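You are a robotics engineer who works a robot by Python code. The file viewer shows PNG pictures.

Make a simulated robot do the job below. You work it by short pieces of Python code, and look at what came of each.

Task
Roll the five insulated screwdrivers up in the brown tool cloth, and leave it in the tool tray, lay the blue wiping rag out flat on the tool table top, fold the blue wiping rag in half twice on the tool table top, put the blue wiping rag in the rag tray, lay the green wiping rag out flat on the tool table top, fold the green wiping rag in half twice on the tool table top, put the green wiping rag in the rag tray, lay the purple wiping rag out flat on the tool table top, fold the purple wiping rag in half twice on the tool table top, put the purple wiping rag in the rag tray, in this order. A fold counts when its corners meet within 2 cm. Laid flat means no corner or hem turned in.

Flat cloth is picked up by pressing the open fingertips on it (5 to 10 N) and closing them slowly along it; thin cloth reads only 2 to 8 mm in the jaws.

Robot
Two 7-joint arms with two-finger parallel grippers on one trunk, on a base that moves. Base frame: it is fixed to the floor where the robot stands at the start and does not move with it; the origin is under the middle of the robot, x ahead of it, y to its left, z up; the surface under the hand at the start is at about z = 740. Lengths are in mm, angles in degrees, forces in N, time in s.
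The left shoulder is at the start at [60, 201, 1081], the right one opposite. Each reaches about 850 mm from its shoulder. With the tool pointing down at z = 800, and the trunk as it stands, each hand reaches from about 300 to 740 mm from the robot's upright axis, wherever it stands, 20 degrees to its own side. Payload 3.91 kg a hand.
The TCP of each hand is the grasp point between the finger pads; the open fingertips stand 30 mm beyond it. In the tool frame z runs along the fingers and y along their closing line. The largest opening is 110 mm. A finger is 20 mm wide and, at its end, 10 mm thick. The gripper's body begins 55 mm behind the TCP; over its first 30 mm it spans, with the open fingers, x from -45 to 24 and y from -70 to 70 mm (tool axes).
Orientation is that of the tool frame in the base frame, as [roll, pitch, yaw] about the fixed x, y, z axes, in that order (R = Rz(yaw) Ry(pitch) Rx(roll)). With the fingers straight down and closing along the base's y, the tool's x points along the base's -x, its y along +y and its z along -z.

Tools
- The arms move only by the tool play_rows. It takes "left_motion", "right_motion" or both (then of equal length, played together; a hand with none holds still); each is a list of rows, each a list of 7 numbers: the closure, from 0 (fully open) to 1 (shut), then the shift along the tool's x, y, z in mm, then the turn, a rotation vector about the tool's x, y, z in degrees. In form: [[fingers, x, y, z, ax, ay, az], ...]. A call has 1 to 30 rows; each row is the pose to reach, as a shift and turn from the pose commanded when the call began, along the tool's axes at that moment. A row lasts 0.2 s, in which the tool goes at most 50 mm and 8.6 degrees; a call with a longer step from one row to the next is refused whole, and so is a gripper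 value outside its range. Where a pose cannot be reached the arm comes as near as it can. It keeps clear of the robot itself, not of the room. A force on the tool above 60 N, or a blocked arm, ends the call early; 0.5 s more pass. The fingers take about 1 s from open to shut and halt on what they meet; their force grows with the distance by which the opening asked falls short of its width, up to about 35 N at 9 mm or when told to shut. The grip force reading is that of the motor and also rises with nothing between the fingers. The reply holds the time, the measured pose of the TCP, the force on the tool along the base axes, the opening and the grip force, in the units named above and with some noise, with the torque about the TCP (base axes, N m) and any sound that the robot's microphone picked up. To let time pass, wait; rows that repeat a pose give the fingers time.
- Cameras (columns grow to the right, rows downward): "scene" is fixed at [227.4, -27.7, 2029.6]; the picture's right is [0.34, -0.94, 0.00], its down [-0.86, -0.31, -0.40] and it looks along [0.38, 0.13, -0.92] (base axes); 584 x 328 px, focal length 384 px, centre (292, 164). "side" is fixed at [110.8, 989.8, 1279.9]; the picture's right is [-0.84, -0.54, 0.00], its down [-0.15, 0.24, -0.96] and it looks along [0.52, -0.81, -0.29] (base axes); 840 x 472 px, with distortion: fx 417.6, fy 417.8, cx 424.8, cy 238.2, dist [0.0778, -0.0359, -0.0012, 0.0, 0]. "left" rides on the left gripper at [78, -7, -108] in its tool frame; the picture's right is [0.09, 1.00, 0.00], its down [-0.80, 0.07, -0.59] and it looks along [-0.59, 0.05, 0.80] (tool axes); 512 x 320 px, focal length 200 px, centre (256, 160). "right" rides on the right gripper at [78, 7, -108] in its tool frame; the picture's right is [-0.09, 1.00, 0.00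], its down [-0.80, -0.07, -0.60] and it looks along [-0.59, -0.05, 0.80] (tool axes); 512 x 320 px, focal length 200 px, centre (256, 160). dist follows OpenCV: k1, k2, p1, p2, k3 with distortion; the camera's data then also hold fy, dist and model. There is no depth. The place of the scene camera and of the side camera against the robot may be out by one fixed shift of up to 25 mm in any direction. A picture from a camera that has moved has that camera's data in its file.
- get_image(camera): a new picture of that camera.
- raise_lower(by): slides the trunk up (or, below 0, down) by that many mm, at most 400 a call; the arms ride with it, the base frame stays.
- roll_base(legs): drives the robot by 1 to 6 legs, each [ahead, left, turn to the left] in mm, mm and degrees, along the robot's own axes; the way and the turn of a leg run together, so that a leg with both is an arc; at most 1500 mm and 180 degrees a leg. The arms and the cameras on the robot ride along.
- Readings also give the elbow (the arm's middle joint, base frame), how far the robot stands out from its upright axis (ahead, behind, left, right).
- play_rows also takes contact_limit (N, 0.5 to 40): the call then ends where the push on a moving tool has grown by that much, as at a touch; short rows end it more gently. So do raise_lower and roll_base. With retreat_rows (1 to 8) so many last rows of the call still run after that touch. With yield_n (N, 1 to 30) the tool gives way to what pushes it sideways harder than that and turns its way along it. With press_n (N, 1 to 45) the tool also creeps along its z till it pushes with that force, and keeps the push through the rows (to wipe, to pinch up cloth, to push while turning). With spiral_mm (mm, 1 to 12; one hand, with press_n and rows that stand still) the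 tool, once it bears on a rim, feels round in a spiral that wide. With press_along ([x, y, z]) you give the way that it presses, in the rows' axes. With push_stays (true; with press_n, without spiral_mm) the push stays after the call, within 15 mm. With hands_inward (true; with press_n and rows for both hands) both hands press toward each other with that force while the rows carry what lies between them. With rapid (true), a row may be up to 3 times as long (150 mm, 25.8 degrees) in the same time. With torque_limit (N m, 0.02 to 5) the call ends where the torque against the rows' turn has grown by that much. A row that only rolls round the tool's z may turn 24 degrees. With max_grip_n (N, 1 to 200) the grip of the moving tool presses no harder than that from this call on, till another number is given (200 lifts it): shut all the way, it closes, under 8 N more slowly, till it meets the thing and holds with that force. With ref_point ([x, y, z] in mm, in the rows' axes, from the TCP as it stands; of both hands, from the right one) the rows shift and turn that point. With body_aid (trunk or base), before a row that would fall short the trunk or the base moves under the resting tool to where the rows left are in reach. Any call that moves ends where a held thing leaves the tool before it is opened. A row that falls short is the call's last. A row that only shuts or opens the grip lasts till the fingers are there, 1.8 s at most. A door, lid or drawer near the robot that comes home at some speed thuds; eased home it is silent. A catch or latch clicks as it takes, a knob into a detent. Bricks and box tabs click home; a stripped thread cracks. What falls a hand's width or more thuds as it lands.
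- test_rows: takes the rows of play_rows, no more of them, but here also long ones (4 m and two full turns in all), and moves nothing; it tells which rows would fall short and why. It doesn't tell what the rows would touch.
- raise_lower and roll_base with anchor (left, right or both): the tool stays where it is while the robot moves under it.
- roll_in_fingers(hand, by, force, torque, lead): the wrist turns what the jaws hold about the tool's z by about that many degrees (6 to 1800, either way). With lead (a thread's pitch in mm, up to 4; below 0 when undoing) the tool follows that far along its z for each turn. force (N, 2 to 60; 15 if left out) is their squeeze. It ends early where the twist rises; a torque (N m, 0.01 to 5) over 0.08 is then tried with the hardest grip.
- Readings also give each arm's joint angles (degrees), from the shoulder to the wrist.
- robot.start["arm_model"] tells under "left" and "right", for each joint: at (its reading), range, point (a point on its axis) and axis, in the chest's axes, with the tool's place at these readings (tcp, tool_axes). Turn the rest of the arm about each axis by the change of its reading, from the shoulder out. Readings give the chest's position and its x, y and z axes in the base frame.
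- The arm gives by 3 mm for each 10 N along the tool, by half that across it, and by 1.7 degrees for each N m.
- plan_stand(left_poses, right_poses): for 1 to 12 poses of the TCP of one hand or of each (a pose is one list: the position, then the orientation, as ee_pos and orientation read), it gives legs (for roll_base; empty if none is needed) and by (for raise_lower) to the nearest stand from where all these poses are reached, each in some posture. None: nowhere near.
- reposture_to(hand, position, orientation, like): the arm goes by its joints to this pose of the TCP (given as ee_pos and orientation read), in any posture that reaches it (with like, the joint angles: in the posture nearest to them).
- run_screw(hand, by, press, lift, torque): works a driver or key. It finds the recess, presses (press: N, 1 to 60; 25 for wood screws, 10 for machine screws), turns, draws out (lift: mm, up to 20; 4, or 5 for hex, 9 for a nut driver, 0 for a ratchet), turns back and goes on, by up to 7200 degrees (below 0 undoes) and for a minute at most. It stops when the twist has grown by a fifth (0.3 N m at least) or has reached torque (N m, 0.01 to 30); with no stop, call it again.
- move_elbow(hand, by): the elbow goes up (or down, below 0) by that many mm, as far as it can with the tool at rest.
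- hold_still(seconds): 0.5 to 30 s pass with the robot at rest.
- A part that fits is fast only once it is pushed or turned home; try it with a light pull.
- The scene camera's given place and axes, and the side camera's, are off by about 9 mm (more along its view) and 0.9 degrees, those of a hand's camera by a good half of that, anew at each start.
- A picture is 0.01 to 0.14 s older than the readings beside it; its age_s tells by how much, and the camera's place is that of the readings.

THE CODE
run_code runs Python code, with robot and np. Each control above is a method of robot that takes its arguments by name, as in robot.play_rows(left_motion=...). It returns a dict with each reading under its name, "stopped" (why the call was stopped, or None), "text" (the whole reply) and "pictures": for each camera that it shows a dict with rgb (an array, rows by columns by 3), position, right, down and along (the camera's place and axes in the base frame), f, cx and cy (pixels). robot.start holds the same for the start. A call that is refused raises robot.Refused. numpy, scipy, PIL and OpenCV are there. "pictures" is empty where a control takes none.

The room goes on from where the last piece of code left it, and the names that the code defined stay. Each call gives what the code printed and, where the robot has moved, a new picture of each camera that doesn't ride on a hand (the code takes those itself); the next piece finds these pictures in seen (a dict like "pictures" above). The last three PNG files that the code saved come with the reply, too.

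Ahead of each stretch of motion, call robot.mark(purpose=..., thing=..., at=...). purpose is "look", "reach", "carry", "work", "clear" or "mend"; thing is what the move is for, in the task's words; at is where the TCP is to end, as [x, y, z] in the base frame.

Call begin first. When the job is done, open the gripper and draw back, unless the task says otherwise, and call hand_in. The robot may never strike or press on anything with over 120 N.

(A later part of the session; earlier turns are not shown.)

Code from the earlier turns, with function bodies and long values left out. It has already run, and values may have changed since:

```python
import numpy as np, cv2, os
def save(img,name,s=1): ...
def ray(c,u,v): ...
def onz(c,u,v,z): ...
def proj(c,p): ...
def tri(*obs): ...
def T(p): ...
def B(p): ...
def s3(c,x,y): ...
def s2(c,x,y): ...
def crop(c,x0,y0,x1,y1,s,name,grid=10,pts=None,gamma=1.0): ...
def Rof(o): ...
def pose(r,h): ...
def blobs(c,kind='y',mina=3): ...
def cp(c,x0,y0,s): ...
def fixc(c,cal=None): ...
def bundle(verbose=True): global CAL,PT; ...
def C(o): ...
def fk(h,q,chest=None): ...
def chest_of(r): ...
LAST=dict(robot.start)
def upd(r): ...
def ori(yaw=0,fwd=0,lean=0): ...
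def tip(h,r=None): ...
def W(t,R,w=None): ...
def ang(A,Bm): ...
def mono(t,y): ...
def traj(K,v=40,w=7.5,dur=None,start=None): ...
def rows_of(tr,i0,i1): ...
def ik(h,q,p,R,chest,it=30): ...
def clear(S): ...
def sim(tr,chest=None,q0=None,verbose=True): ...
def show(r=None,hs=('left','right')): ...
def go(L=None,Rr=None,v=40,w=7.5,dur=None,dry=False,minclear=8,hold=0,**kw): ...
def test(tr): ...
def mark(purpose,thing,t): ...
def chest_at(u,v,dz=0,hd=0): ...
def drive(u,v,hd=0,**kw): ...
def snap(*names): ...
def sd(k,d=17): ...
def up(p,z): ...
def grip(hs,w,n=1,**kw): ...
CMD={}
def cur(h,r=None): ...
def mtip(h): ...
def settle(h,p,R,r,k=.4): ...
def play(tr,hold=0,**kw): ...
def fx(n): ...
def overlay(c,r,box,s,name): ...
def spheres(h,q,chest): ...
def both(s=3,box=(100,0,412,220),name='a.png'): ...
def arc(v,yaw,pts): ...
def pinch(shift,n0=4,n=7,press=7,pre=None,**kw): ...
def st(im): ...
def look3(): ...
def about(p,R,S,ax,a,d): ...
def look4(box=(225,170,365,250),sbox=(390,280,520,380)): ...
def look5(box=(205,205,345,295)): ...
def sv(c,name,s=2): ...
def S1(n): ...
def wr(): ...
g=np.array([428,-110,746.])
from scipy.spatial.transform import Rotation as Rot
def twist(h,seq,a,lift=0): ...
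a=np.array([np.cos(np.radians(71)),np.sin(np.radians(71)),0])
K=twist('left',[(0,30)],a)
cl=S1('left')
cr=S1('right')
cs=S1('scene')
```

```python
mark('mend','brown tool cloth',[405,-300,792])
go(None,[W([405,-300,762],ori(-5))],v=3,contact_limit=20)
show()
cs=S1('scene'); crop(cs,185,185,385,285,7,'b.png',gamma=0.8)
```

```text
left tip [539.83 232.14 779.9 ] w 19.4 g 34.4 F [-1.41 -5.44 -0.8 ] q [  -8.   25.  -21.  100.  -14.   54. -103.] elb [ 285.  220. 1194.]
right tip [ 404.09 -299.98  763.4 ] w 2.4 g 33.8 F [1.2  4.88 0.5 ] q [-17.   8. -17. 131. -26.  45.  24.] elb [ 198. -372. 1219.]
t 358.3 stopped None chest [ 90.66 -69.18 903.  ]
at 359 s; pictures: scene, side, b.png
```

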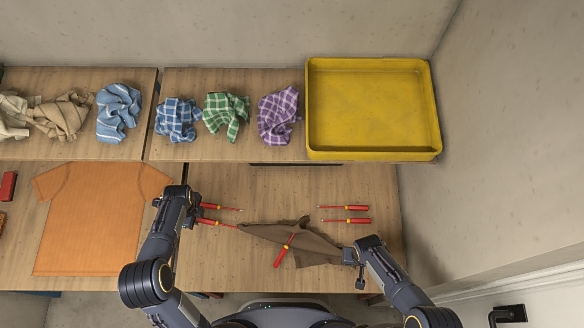

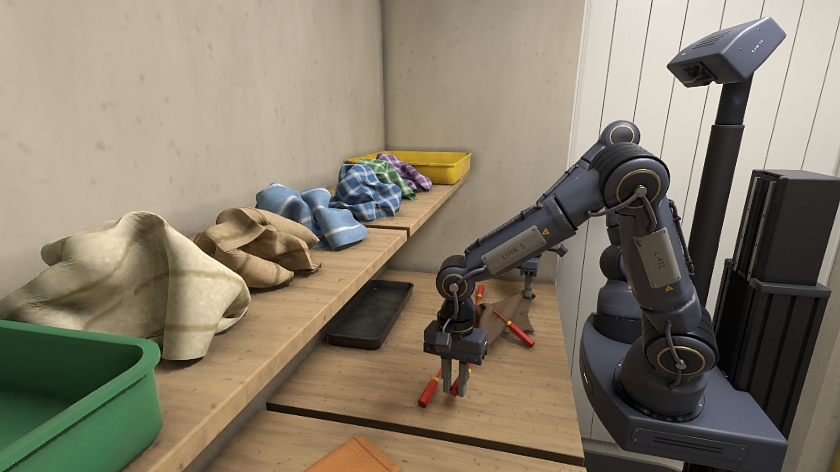

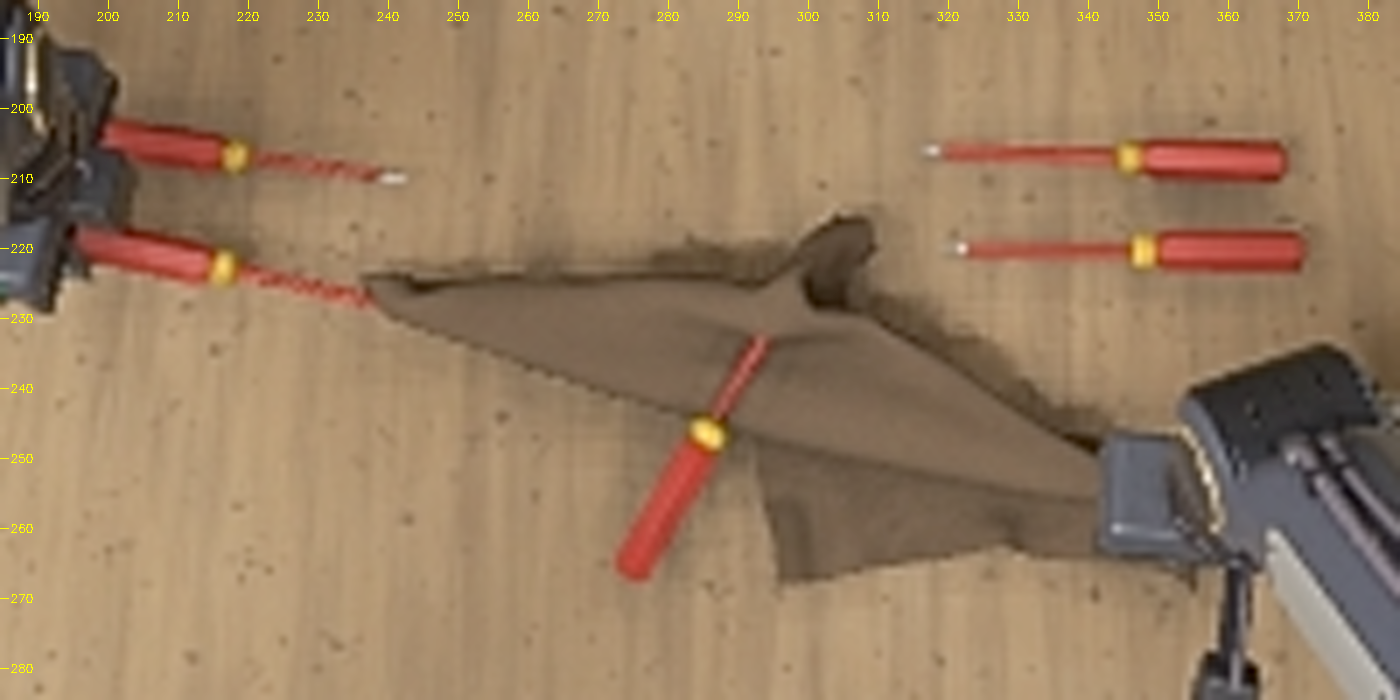

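```python
CMD['left']=cur('left',LAST); CMD['right']=cur('right',LAST)
t0=tip('left'); a0=np.array([np.cos(np.radians(80)),np.sin(np.radians(80)),0])
Hk=t0-a0*138; print(Hk, T(onz(cs,238,227,775)))
e=tip('right')-Hk; e[2]=0; e/=np.linalg.norm(e)
K=[]
for ang,d in [(95,14),(120,16),(145,16),(168,12)]:
    b=np.array([np.cos(np.radians(ang)),np.sin(np.radians(ang)),0])
    p=Hk+e*d+b*138; p[2]=778; K.append(W(p,ori(ang-180)))
print(K[-1][0])
go(K,None,v=18,w=7,dry=True)
mark('mend','insulated screwdriver',K[-1][0])
go(K,None,v=18,w=7)
show()
cs=S1('scene'); crop(cs,185,185,385,285,7,'b.png',gamma=0.8)
cl=S1('left'); crop(cl,0,60,400,240,3,'a.png',gamma=0.7)
```

```text
[515.87  96.24 779.9 ] [513.68  89.74 775.  ]
[377.63 113.38 808.  ]
Traceback (most recent call last):
  File "code104", line 10, in <module>
    go(K,None,v=18,w=7,dry=True)
    ~~^^^^^^^^^^^^^^^^^^^^^^^^^^
  File "code10", line 129, in go
    tr=traj(K,v,w,dur);q,worst,err,aa=sim(tr,verbose=dry)
  File "code10", line 38, in traj
    d=max(max(np.linalg.norm(keys[h][i+1][0]-keys[h][i][0])/vs[i],ang(keys[h][i][1],keys[h][i+1][1])/w,abs(keys[h][i+1][2]-keys[h][i][2])*4) for h in hs)
  File "code10", line 38, in <genexpr>
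    d=max(max(np.linalg.norm(keys[h][i+1][0]-keys[h][i][0])/vs[i],ang(keys[h][i][1],keys[h][i+1][1])/w,abs(keys[h][i+1][2]-keys[h][i][2])*4) for h in hs)
                                                                  ~~~^^^^^^^^^^^^^^^^^^^^^^^^^^^^^^^
TypeError: 'int' object is not callable
at 359 s; pictures: none, as the robot has not moved
```

```python
def ang(R1,R2): return np.degrees(np.linalg.norm(Rot.from_matrix(R1.T@R2).as_rotvec()))
import types,builtins
used=set()
def names(co):
    s=set(co.co_names)
    for c_ in co.co_consts:
        if isinstance(c_,types.CodeType): s|=names(c_)
    return s
for k_,f_ in list(globals().items()):
    if isinstance(f_,types.FunctionType) and f_.__module__==go.__module__:
        used|={x for x in names(f_.__code__) if x in globals()}
print({x:type(globals()[x]).__name__ for x in sorted(used)})
go(K,None,v=18,w=7,dry=True)
```

```text
{'AM': 'dict', 'B': 'function', 'BOX': 'dict', 'CAL': 'dict', 'CMD': 'dict', 'CubicHermiteSpline': 'type', 'FE': 'dict', 'FING': 'dict', 'Image': 'module', 'KN': 'list', 'LAST': 'dict', 'PT': 'dict', 'PchipInterpolator': 'type', 'RT': 'ndarray', 'Rof': 'function', 'Rot': 'type', 'Slerp': 'type', 'T': 'function', 'TH': 'float64', 'U': 'ndarray', 'V': 'ndarray', 'W': 'function', 'Z': 'ndarray', 'ang': 'function', 'chest_of': 'function', 'clear': 'function', 'crop': 'function', 'cur': 'function', 'cv2': 'module', 'fixc': 'function', 'fk': 'function', 'ik': 'function', 'least_squares': 'function', 'mark': 'function', 'mono': 'function', 'names': 'function', 'np': 'module', 'onz': 'function', 'ori': 'function', 'play': 'function', 'pose': 'function', 'proj': 'function', 'r_': 'function', 'ray': 'function', 'robot': 'Robot', 'rows_of': 'function', 'save': 'function', 'seen': 'dict', 'settle': 'function',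 'sim': 'function', 'snap': 'function', 'spheres': 'function', 'tip': 'function', 'traj': 'function', 'tri': 'function', 'types': 'module', 'upd': 'function', 'x': 'int'}
 sim left rows 14 clear (61, 'wrist-shelf', 0) ikerr 0.1 q [-42.   7. -29. 134. -22.  47.  17.] elbow [ 178.  222. 1227.]
 arms (253, 'body/body', 14)
at 359 s; pictures: none, as the robot has not moved
```

```python
go(K,None,v=18,w=7)
show()
cs=S1('scene'); crop(cs,185,185,385,285,7,'b.png',gamma=0.8)
cd=S1('side'); crop(cd,430,270,590,400,8,'a.png',gamma=0.8)
```

```text
left tip [378.9  115.73 778.  ] w 19.5 g 35.1 F [-1.17 -3.3  -0.4 ] q [-38.   6. -26. 134. -24.  47.  16.] elb [ 177.  226. 1224.]
right tip [ 404.1  -300.57  763.8 ] w 2.5 g 32.5 F [0.93 3.81 0.2 ] q [-17.   8. -17. 131. -26.  45.  24.] elb [ 198. -372. 1219.]
t 362.3 stopped None chest [ 90.4 -69.3 903. ]
at 364 s; pictures: scene, side, b.png, a.png
```

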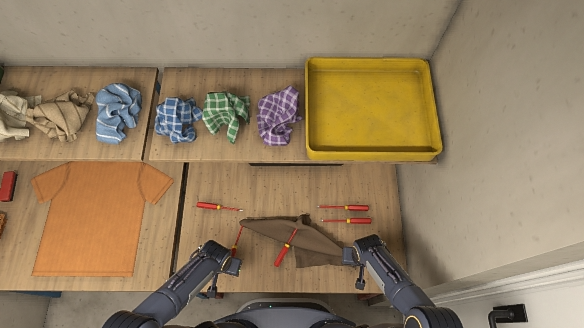

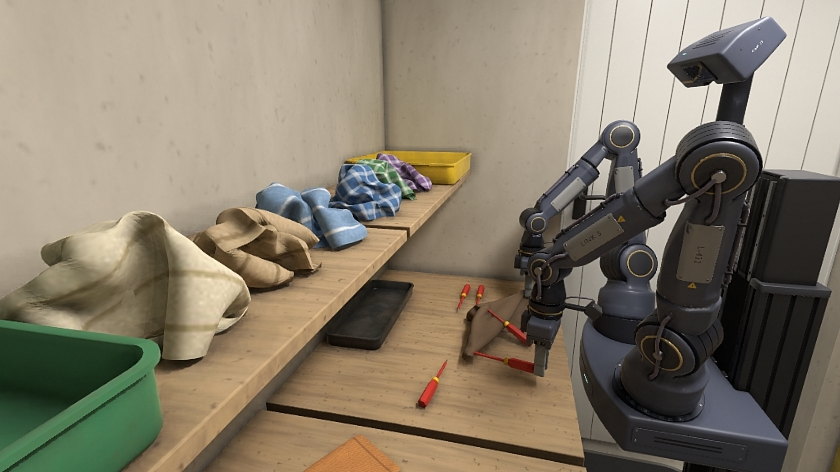

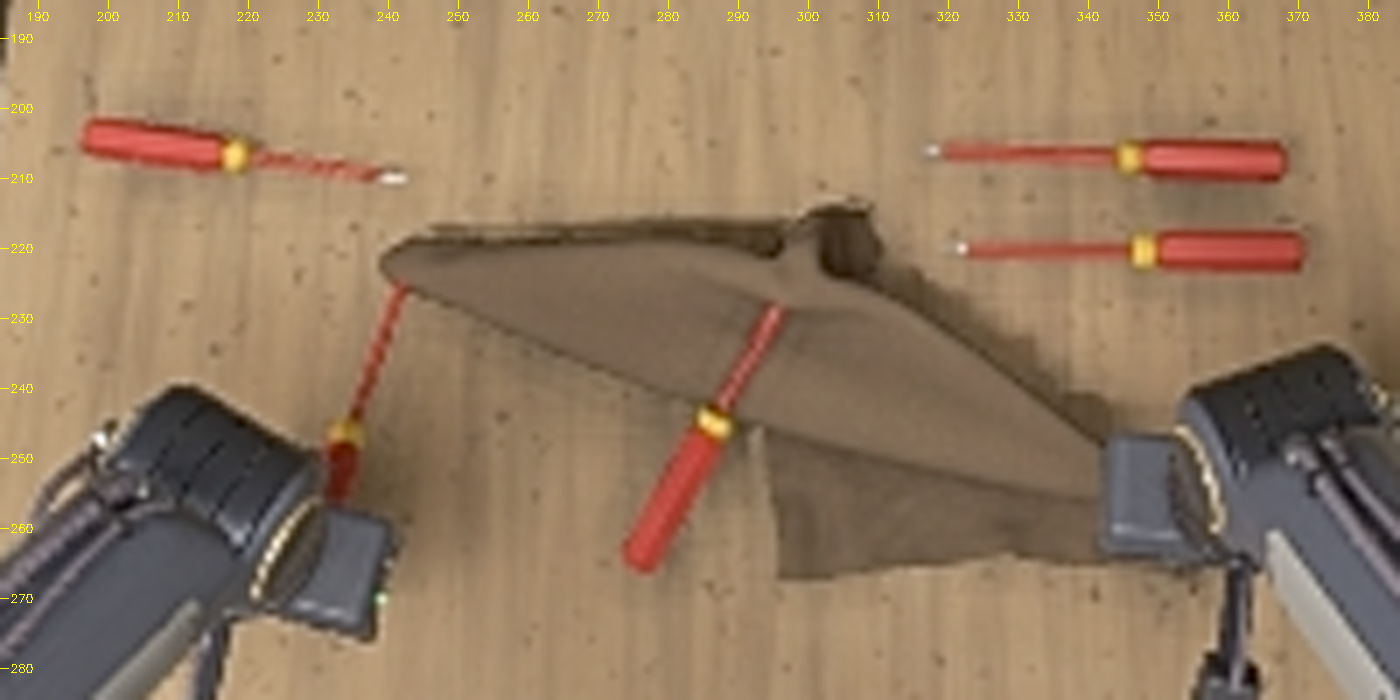

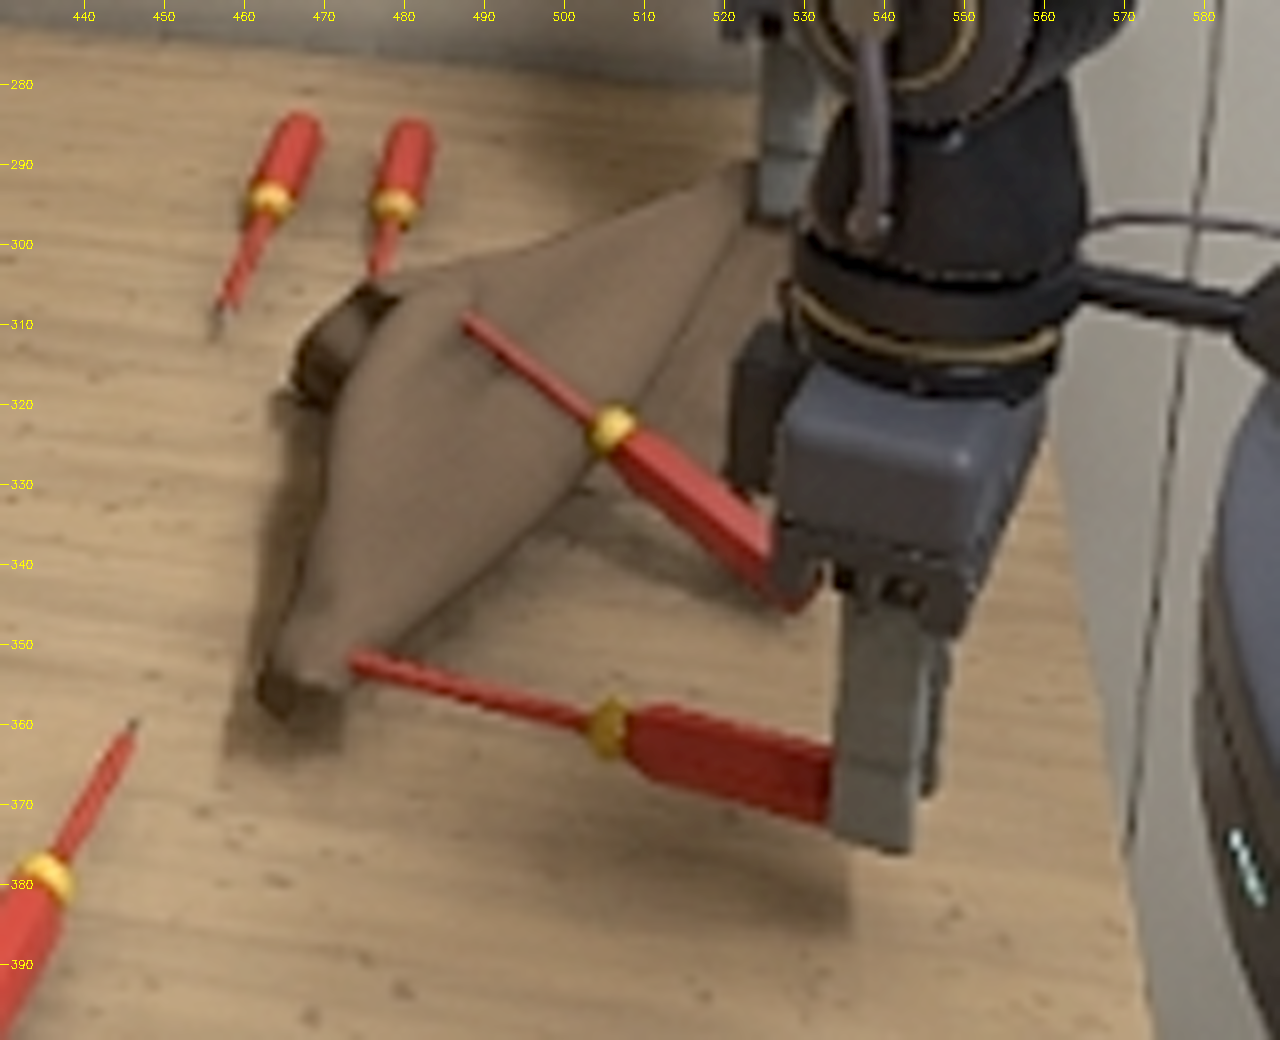

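```python
bb=np.array([np.cos(np.radians(166)),np.sin(np.radians(166)),0])
p0,R0=CMD['left'][0],CMD['left'][1]; t0=p0+R0[:,2]*30; S_=t0+np.array([0,0,5.])
K=[]
for deg,dd in [(38,6),(-38,16),(0,24)]:
    Q=Rot.from_rotvec(bb*np.radians(deg)).as_matrix()
    K.append(W(S_+Q@(t0-S_)-e*dd,Q@R0))
go(K,None,w=8,dry=True)
mark('mend','insulated screwdriver',K[-1][0])
go(K,None,w=8,contact_limit=5)
show()
cs=S1('scene'); crop(cs,185,185,385,285,7,'b.png',gamma=0.8)
cd=S1('side'); crop(cd,430,270,590,400,8,'a.png',gamma=0.8)
```

```text
sim left rows 22 clear (65, 'body-table', 6) ikerr 0.2 q [-37.   6. -30. 133. -24.  47.  11.] elbow [ 174.  228. 1225.]
 arms (191, 'wrist/body', 16)
left tip [381.09 139.11 778.1 ] w 19.4 g 34.7 F [ 0.   0.  -0.7] q [-40.   5. -32. 134. -24.  47.  12.] elb [ 170.  233. 1227.]
right tip [ 404.35 -302.21  764.1 ] w 2.5 g 32.0 F [-0.44 -0.05 -0.7 ] q [-17.   8. -17. 131. -26.  45.  24.] elb [ 198. -372. 1219.]
t 370.0 stopped None chest [ 90.44 -69.21 902.8 ]
at 370 s; pictures: scene, side, b.png, a.png
```

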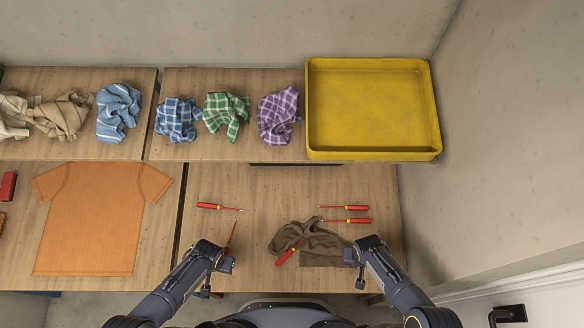

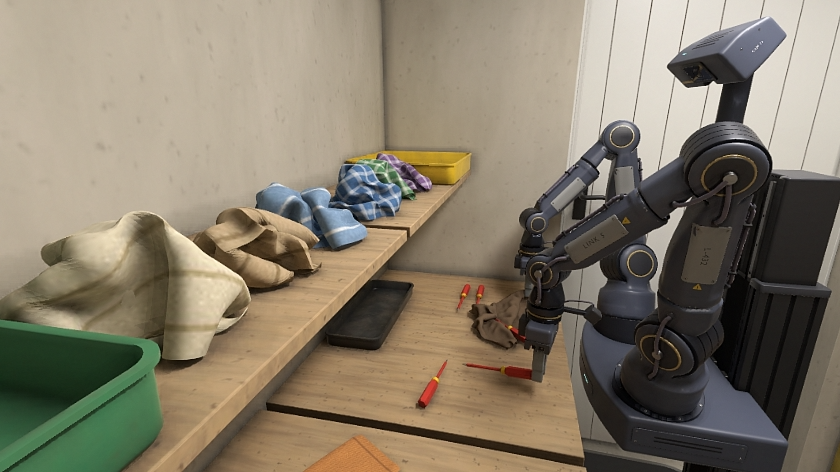

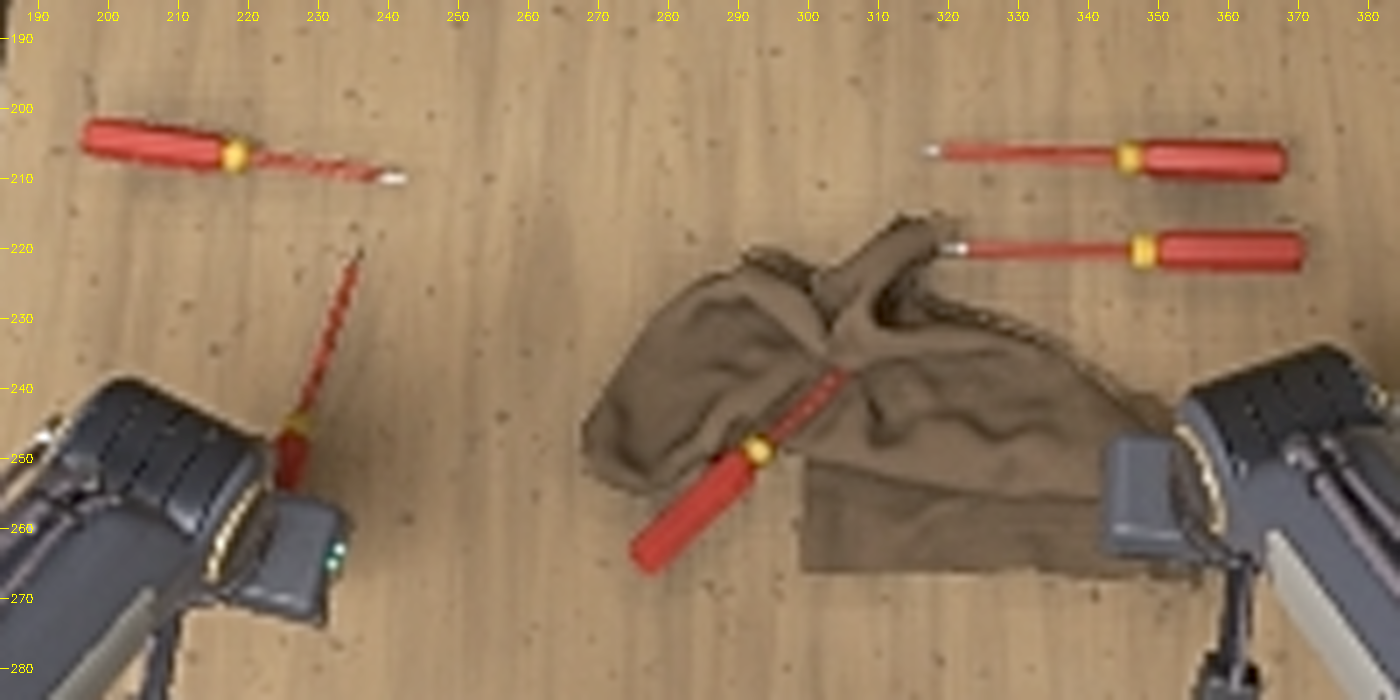

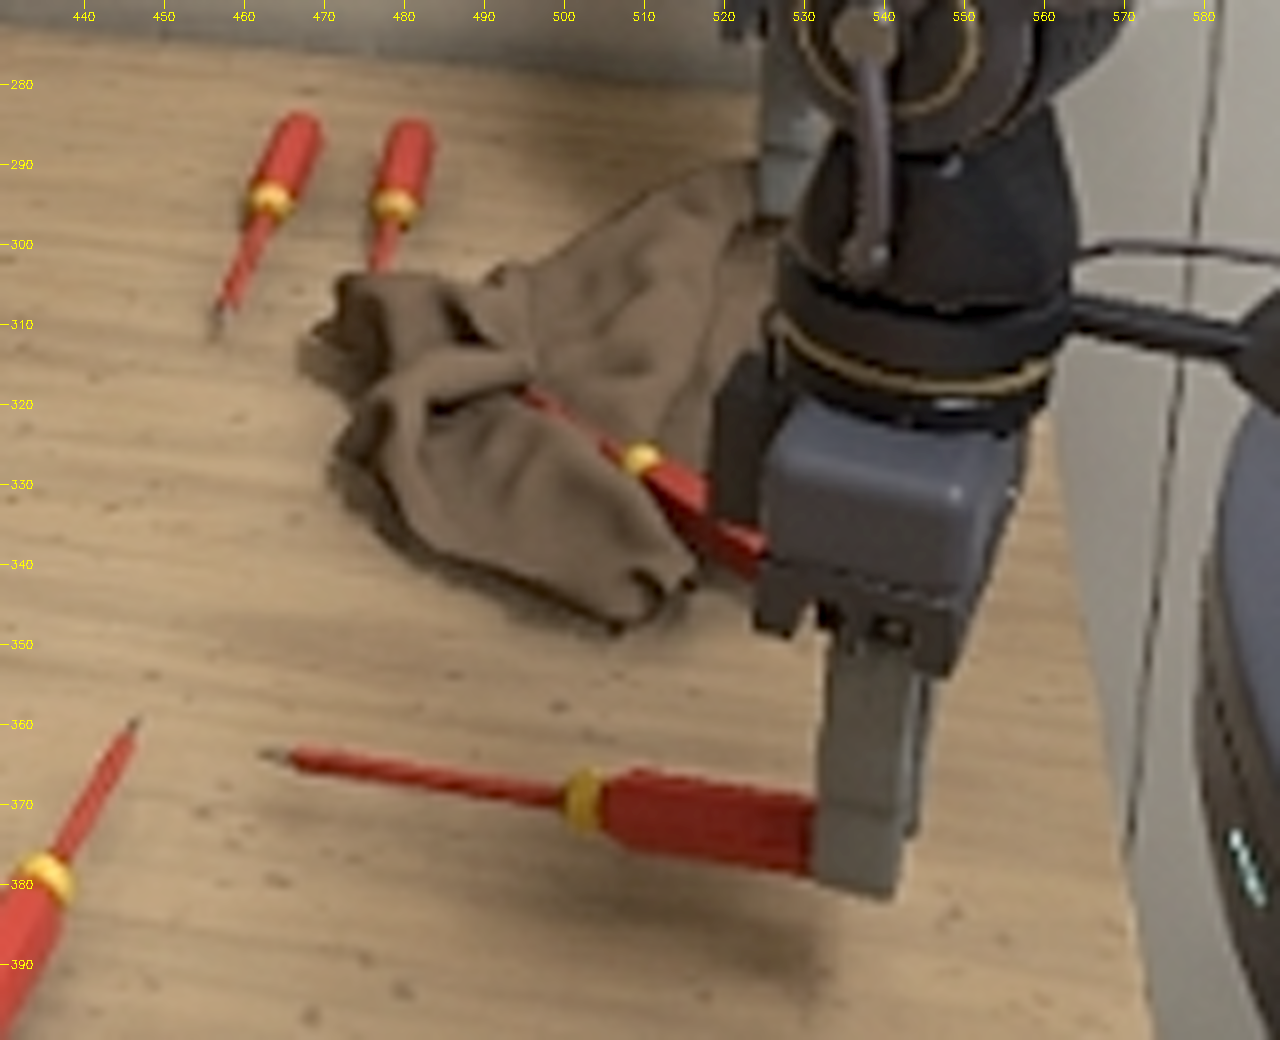

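```python
CMD['left']=cur('left',LAST)
pk=np.array([540,245,748.])
mark('mend','insulated screwdriver',up(pk,30))
go([W([455,225,785],ori(-55)),W(up(pk,22),ori(-90)),W(pk,ori(-90))],None,v=[35,35,10])
show(hs=('left',))
grip(['left'],30,2)
bt=T(tri((cs,276,265),(cd,529,341))) if False else T(onz(cs,276,265,751))
col=T(tri((cs,293,249),(cd,510,327))); print(bt,col)
dv=bt-col; dv[2]=0; dv/=np.linalg.norm(dv); an=np.degrees(np.arctan2(dv[1],dv[0])); print(an)
g=bt-dv*35
mark('mend','insulated screwdriver',[g[0],g[1],835])
go([W(up(pk,40),ori(-90),30),W([g[0],g[1],805],ori(an-180),34)],None,v=[25,45])
show()
cl=S1('left'); crop(cl,130,40,390,210,5,'a.png',gamma=0.8)
cs=S1('scene'); crop(cs,185,185,385,285,7,'b.png',gamma=0.8)
```

```text
left tip [542.92 243.63 748.6 ] w 19.4 g 34.6 F [-0.28  0.1   2.4 ] q [ -8.  29. -24. 100. -11.  49. -97.] elb [ 308.  213. 1185.]
t 373.5 stopped None chest [ 90.53 -69.24 902.9 ]
Traceback (most recent call last):
  File "code108", line 8, in <module>
    col=T(tri((cs,293,249),(cd,510,327))); print(bt,col)
  File "code3", line 31, in T
    def T(p): p=np.array(p,float); return np.stack([p@U,p@V,p@Z],-1)
                ~~~~~~~~^^^^^^^^^
ValueError: setting an array element with a sequence. The requested array has an inhomogeneous shape after 1 dimensions. The detected shape was (2,) + inhomogeneous part.
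at 375 s; pictures: scene, side
```

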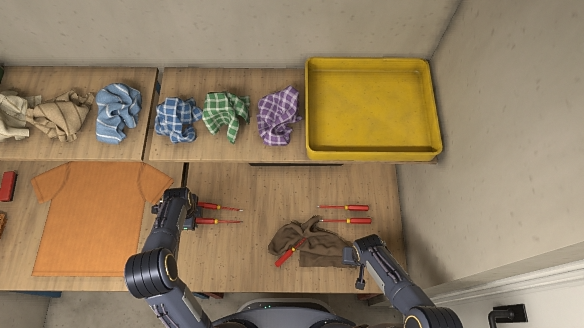

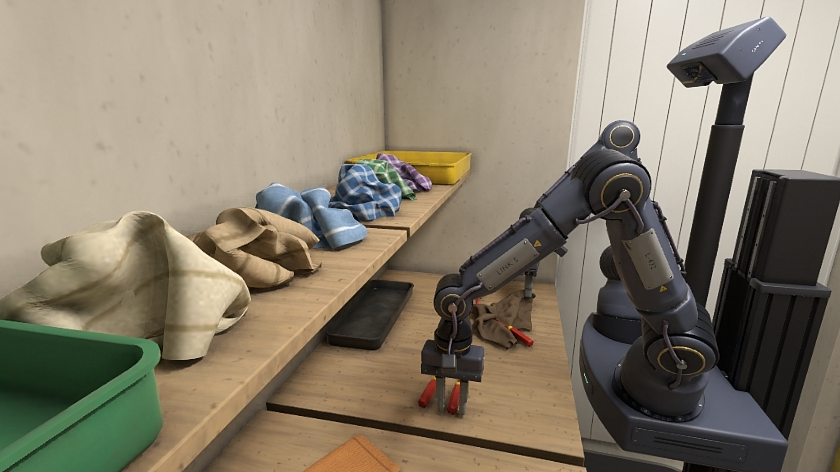

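```python
def tri3(*a): return T(tri(*a)[0])
col=tri3((cs,293,249),(cd,510,327)); print(bt,col)
dv=bt-col; dv[2]=0; dv/=np.linalg.norm(dv); an=np.degrees(np.arctan2(dv[1],dv[0])); print(an)
g=bt-dv*35
mark('mend','insulated screwdriver',[g[0],g[1],835])
go([W(up(pk,40),ori(-90),30),W([g[0],g[1],805],ori(an-180),34)],None,v=[25,45])
show()
cl=S1('left'); crop(cl,130,40,390,210,5,'a.png',gamma=0.8)
cs=S1('scene'); crop(cs,185,185,385,285,7,'b.png',gamma=0.8)
```

```text
[393.99 -39.92 751.  ] [445.39 -95.31 758.04]
132.86532257441542
left tip [419.89 -63.92 803.1 ] w 33.7 g 0.0 F [0.55 0.65 0.7 ] q [-58.  29. -21. 112.  -7.  53.  -4.] elb [ 237.  100. 1227.]
right tip [ 404.48 -302.47  764.  ] w 2.5 g 32.9 F [ 0.26  0.44 -0.3 ] q [-17.   8. -17. 131. -26.  45.  24.] elb [ 201. -372. 1219.]
t 378.0 stopped None chest [ 90.43 -69.53 902.6 ]
at 378 s; pictures: scene, side, a.png, b.png
```

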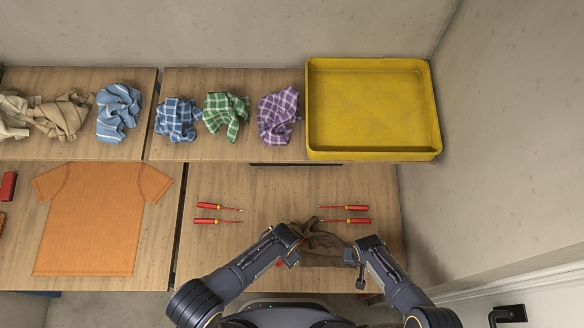

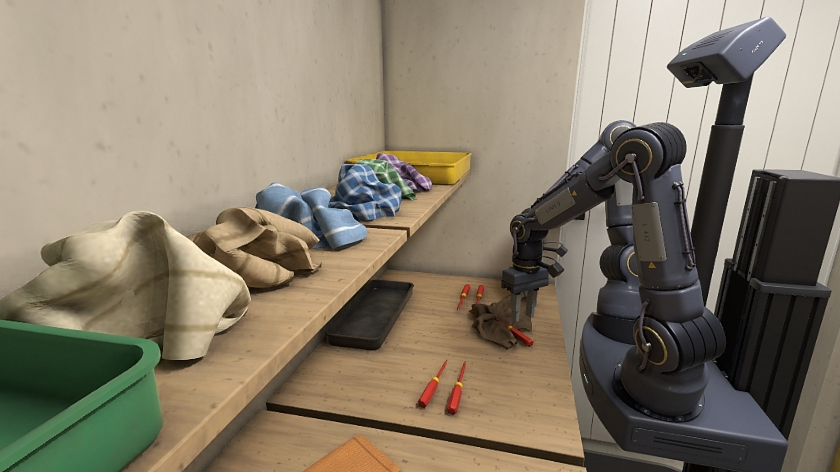

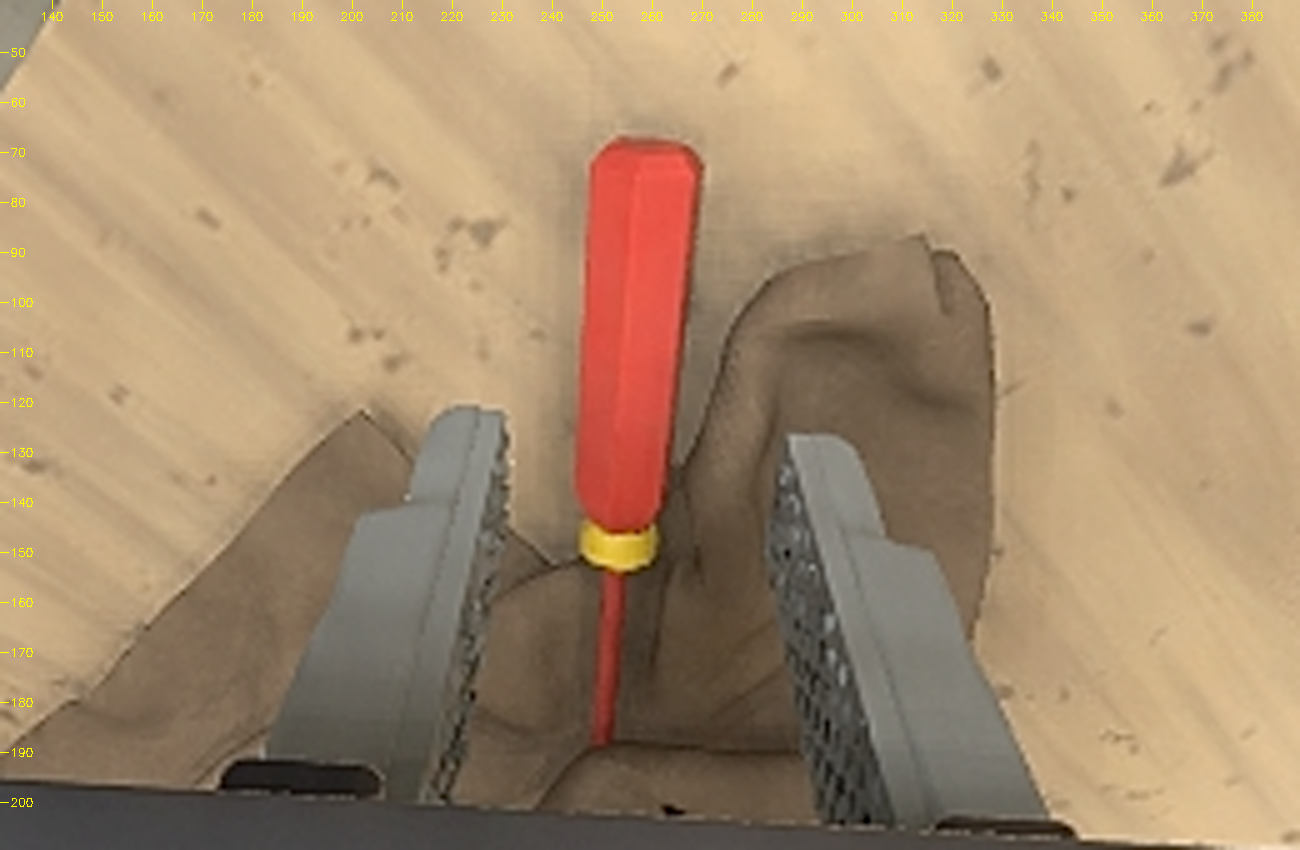

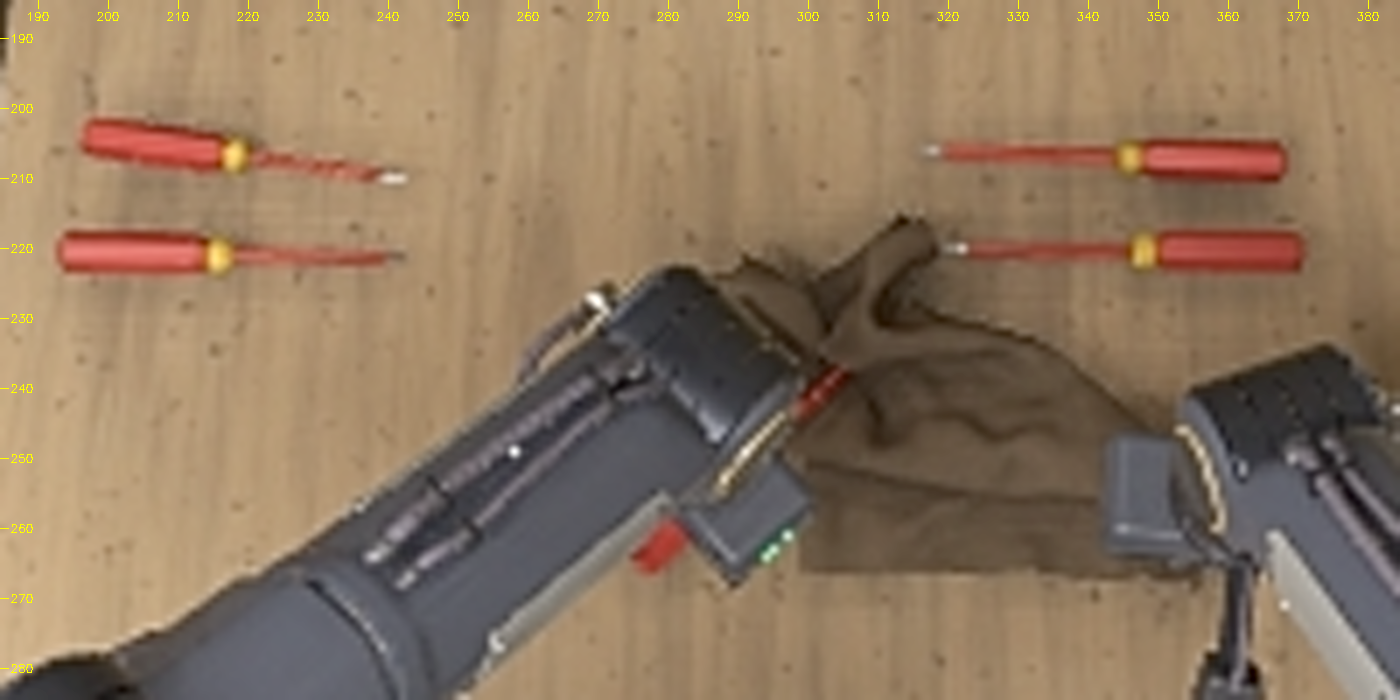

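```python
bt=T(onz(cl,259,68,751)); col=T(onz(cl,253.3,149,757)); dv=bt-col; dv[2]=0; dv/=np.linalg.norm(dv); an=np.degrees(np.arctan2(dv[1],dv[0])); print(bt,col,an)
g=bt-dv*33; g[2]=745
go([W(up(g,22),ori(an-180),30),W(g,ori(an-180),30)],None,dur=[3,3])
grip(['left'],0,2)
show(hs=('left',))
mark('mend','insulated screwdriver',[445,100,795])
go([W(up(g,16),ori(an-180)),W([425,-5,768],ori(100-180)),W([438,20,768],ori(85-180))],None,v=[10,18,14])
show()
go([W([446,105,768],ori(85-180))],None,v=5,contact_limit=40)
show()
cs=S1('scene'); crop(cs,185,185,385,285,7,'b.png',gamma=0.8)
```

```text
[394.56 -38.49 751.  ] [447.86 -94.88 757.  ] 133.3845364406589
left tip [417.62 -63.2  745.6 ] w 19.6 g 35.2 F [-0.04  1.08  0.3 ] q [-54.  36. -20. 117.  -6.  41.  -5.] elb [ 264.   77. 1212.]
t 380.5 stopped None chest [ 90.52 -69.56 902.6 ]
left tip [436.89  22.25 769.3 ] w 19.6 g 35.2 F [-0.08 -0.82  0.3 ] q [-38.  25. -14. 120. -18.  46. -57.] elb [ 260.  154. 1220.]
right tip [ 404.58 -302.13  764.  ] w 2.5 g 32.4 F [-0.84  0.93  0.1 ] q [-17.   8. -17. 131. -26.  45.  24.] elb [ 200. -372. 1222.]
t 382.9 stopped None chest [ 90.59 -69.37 903.  ]
left tip [446.18 103.68 766.2 ] w 19.6 g 34.7 F [-0.33 -2.11 -0.3 ] q [-27.  18. -17. 122. -20.  46. -70.] elb [ 244.  195. 1219.]
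right tip [ 404.09 -302.08  763.9 ] w 2.6 g 33.1 F [0.11 2.4  0.1 ] q [-16.   8. -17. 131. -26.  45.  24.] elb [ 197. -372. 1222.]
t 387.3 stopped None chest [ 90.53 -69.24 903.  ]
at 387 s; pictures: scene, side, b.png
```

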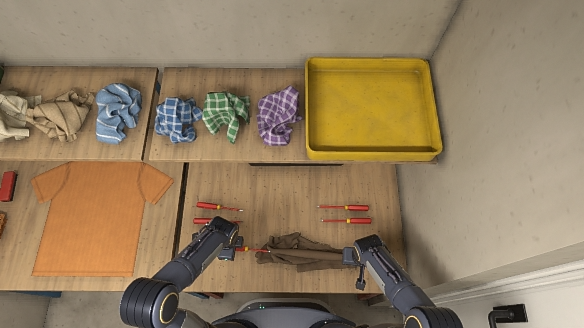

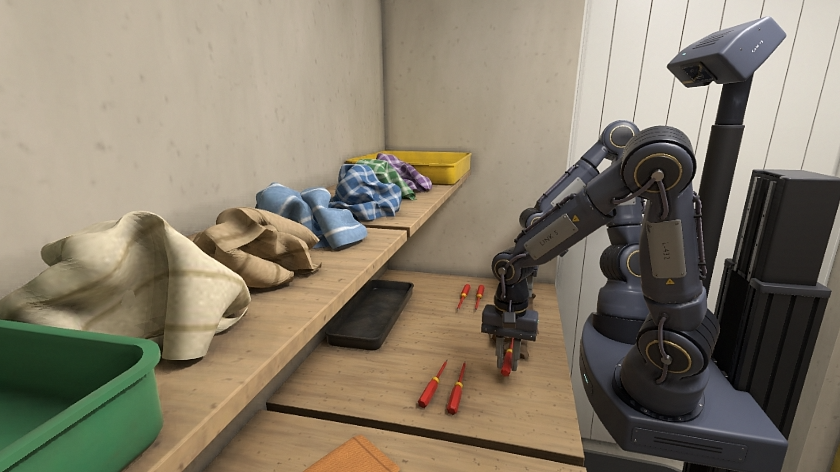

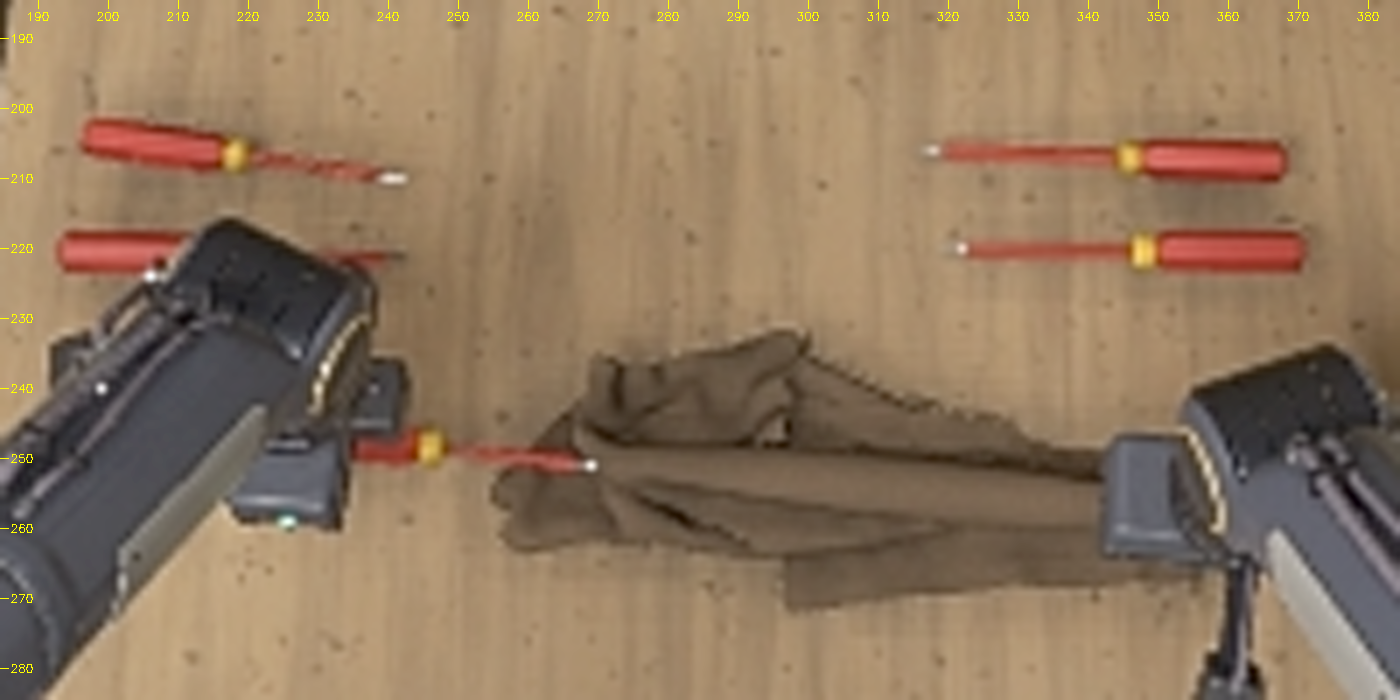

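```python
mark('mend','insulated screwdriver',[453,190,798])
go([W([453,190,768],ori(85-180))],None,v=5,contact_limit=40)
show()
cs=S1('scene'); crop(cs,185,185,385,285,7,'b.png',gamma=0.8)
```

```text
left tip [452.74 189.21 769.2 ] w 19.6 g 34.7 F [ 0.63 -0.33 -0.7 ] q [-15.  14. -21. 120. -21.  47. -86.] elb [ 228.  225. 1218.]
right tip [ 403.99 -302.36  763.9 ] w 2.5 g 33.0 F [0.12 1.23 1.1 ] q [-16.   8. -17. 131. -26.  45.  24.] elb [ 197. -372. 1222.]
t 391.8 stopped None chest [ 90.53 -69.24 903.  ]
at 392 s; pictures: scene, side, b.png
```

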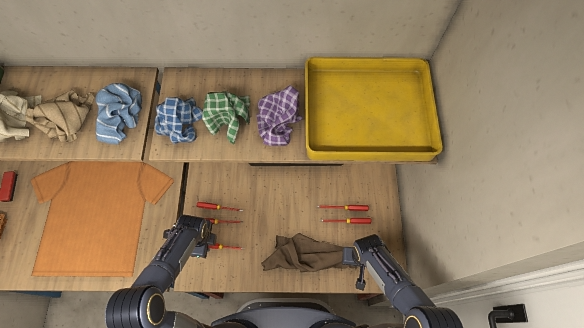

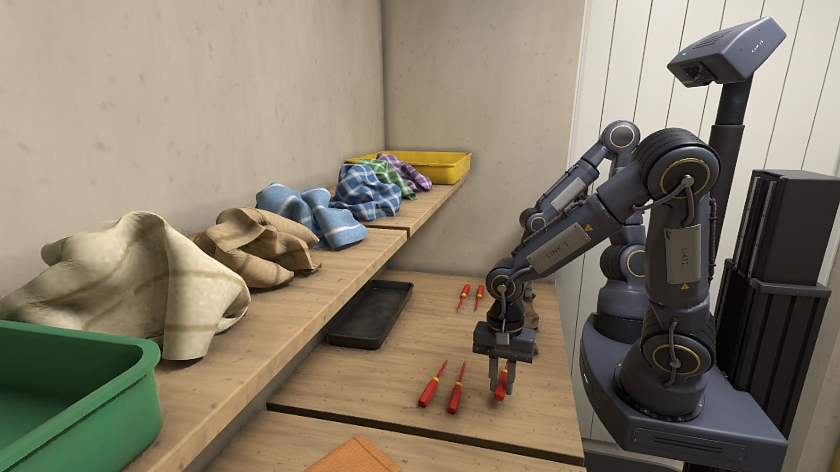

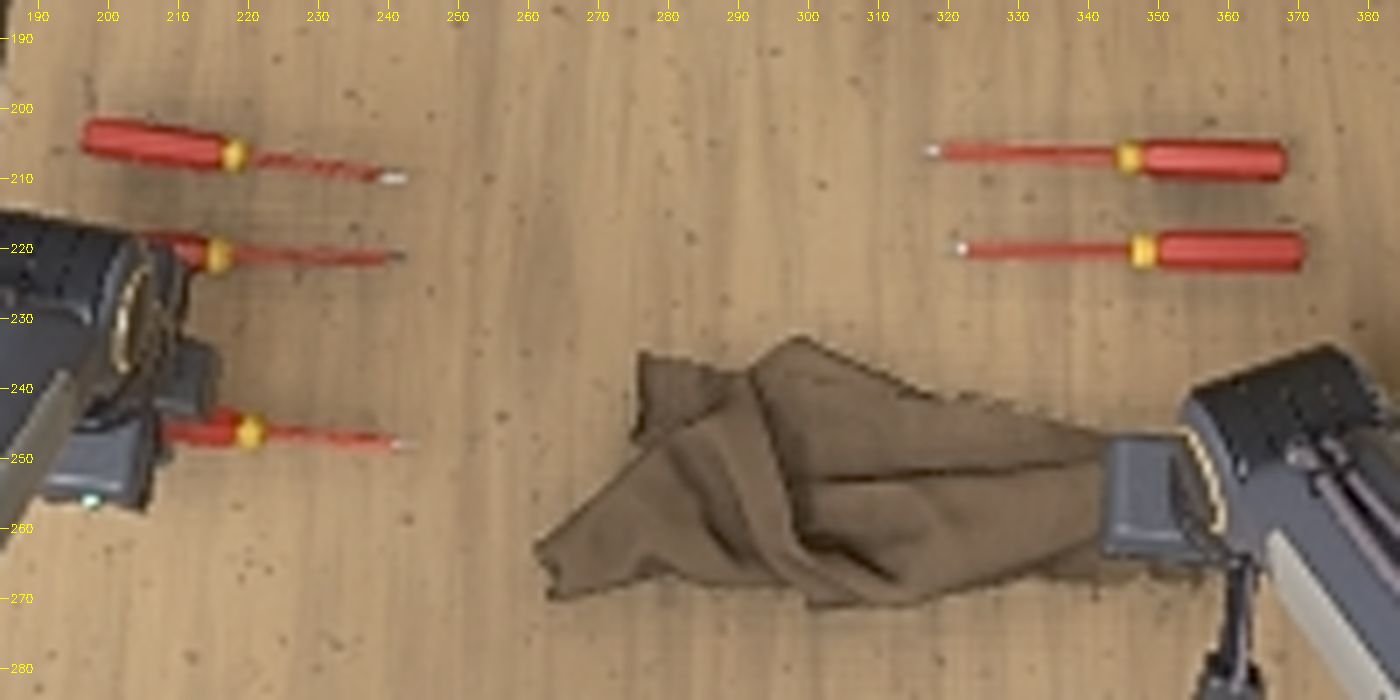

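```python
CMD['left']=cur('left',LAST)
pk=np.array([482,215,745.5])
mark('mend','insulated screwdriver',up(pk,30))
go([W(up(pk,16),ori(-90)),W(pk,ori(-90))],None,v=[20,8])
show(hs=('left',))
grip(['left'],30,2)
mark('mend','brown tool cloth',[420,-50,890])
go([W(up(pk,40),ori(-90),30),W([420,-50,860],ori(-20),36)],None,v=[25,45])
show()
cl=S1('left'); crop(cl,70,0,440,210,4,'a.png',gamma=0.7)
cr=S1('right'); crop(cr,200,40,512,240,4,'b.png',gamma=0.7)
```

```text
left tip [482.19 216.28 745.2 ] w 19.6 g 35.1 F [-0.44 -0.05  0.8 ] q [-10.  21. -22. 115. -18.  43. -88.] elb [ 269.  222. 1205.]
t 393.1 stopped None chest [ 90.53 -69.24 903.  ]
left tip [422.01 -51.77 860.8 ] w 35.2 g 0.2 F [-0.46  0.48 -0.1 ] q [-55.  22. -16. 109. -11.  64.  25.] elb [ 218.  146. 1231.]
right tip [ 403.56 -303.27  763.2 ] w 2.5 g 32.8 F [0.23 0.66 0.3 ] q [-16.   8. -17. 131. -26.  45.  24.] elb [ 197. -372. 1222.]
t 397.9 stopped None chest [ 90.43 -69.53 902.9 ]
at 398 s; pictures: scene, side, a.png, b.png
```

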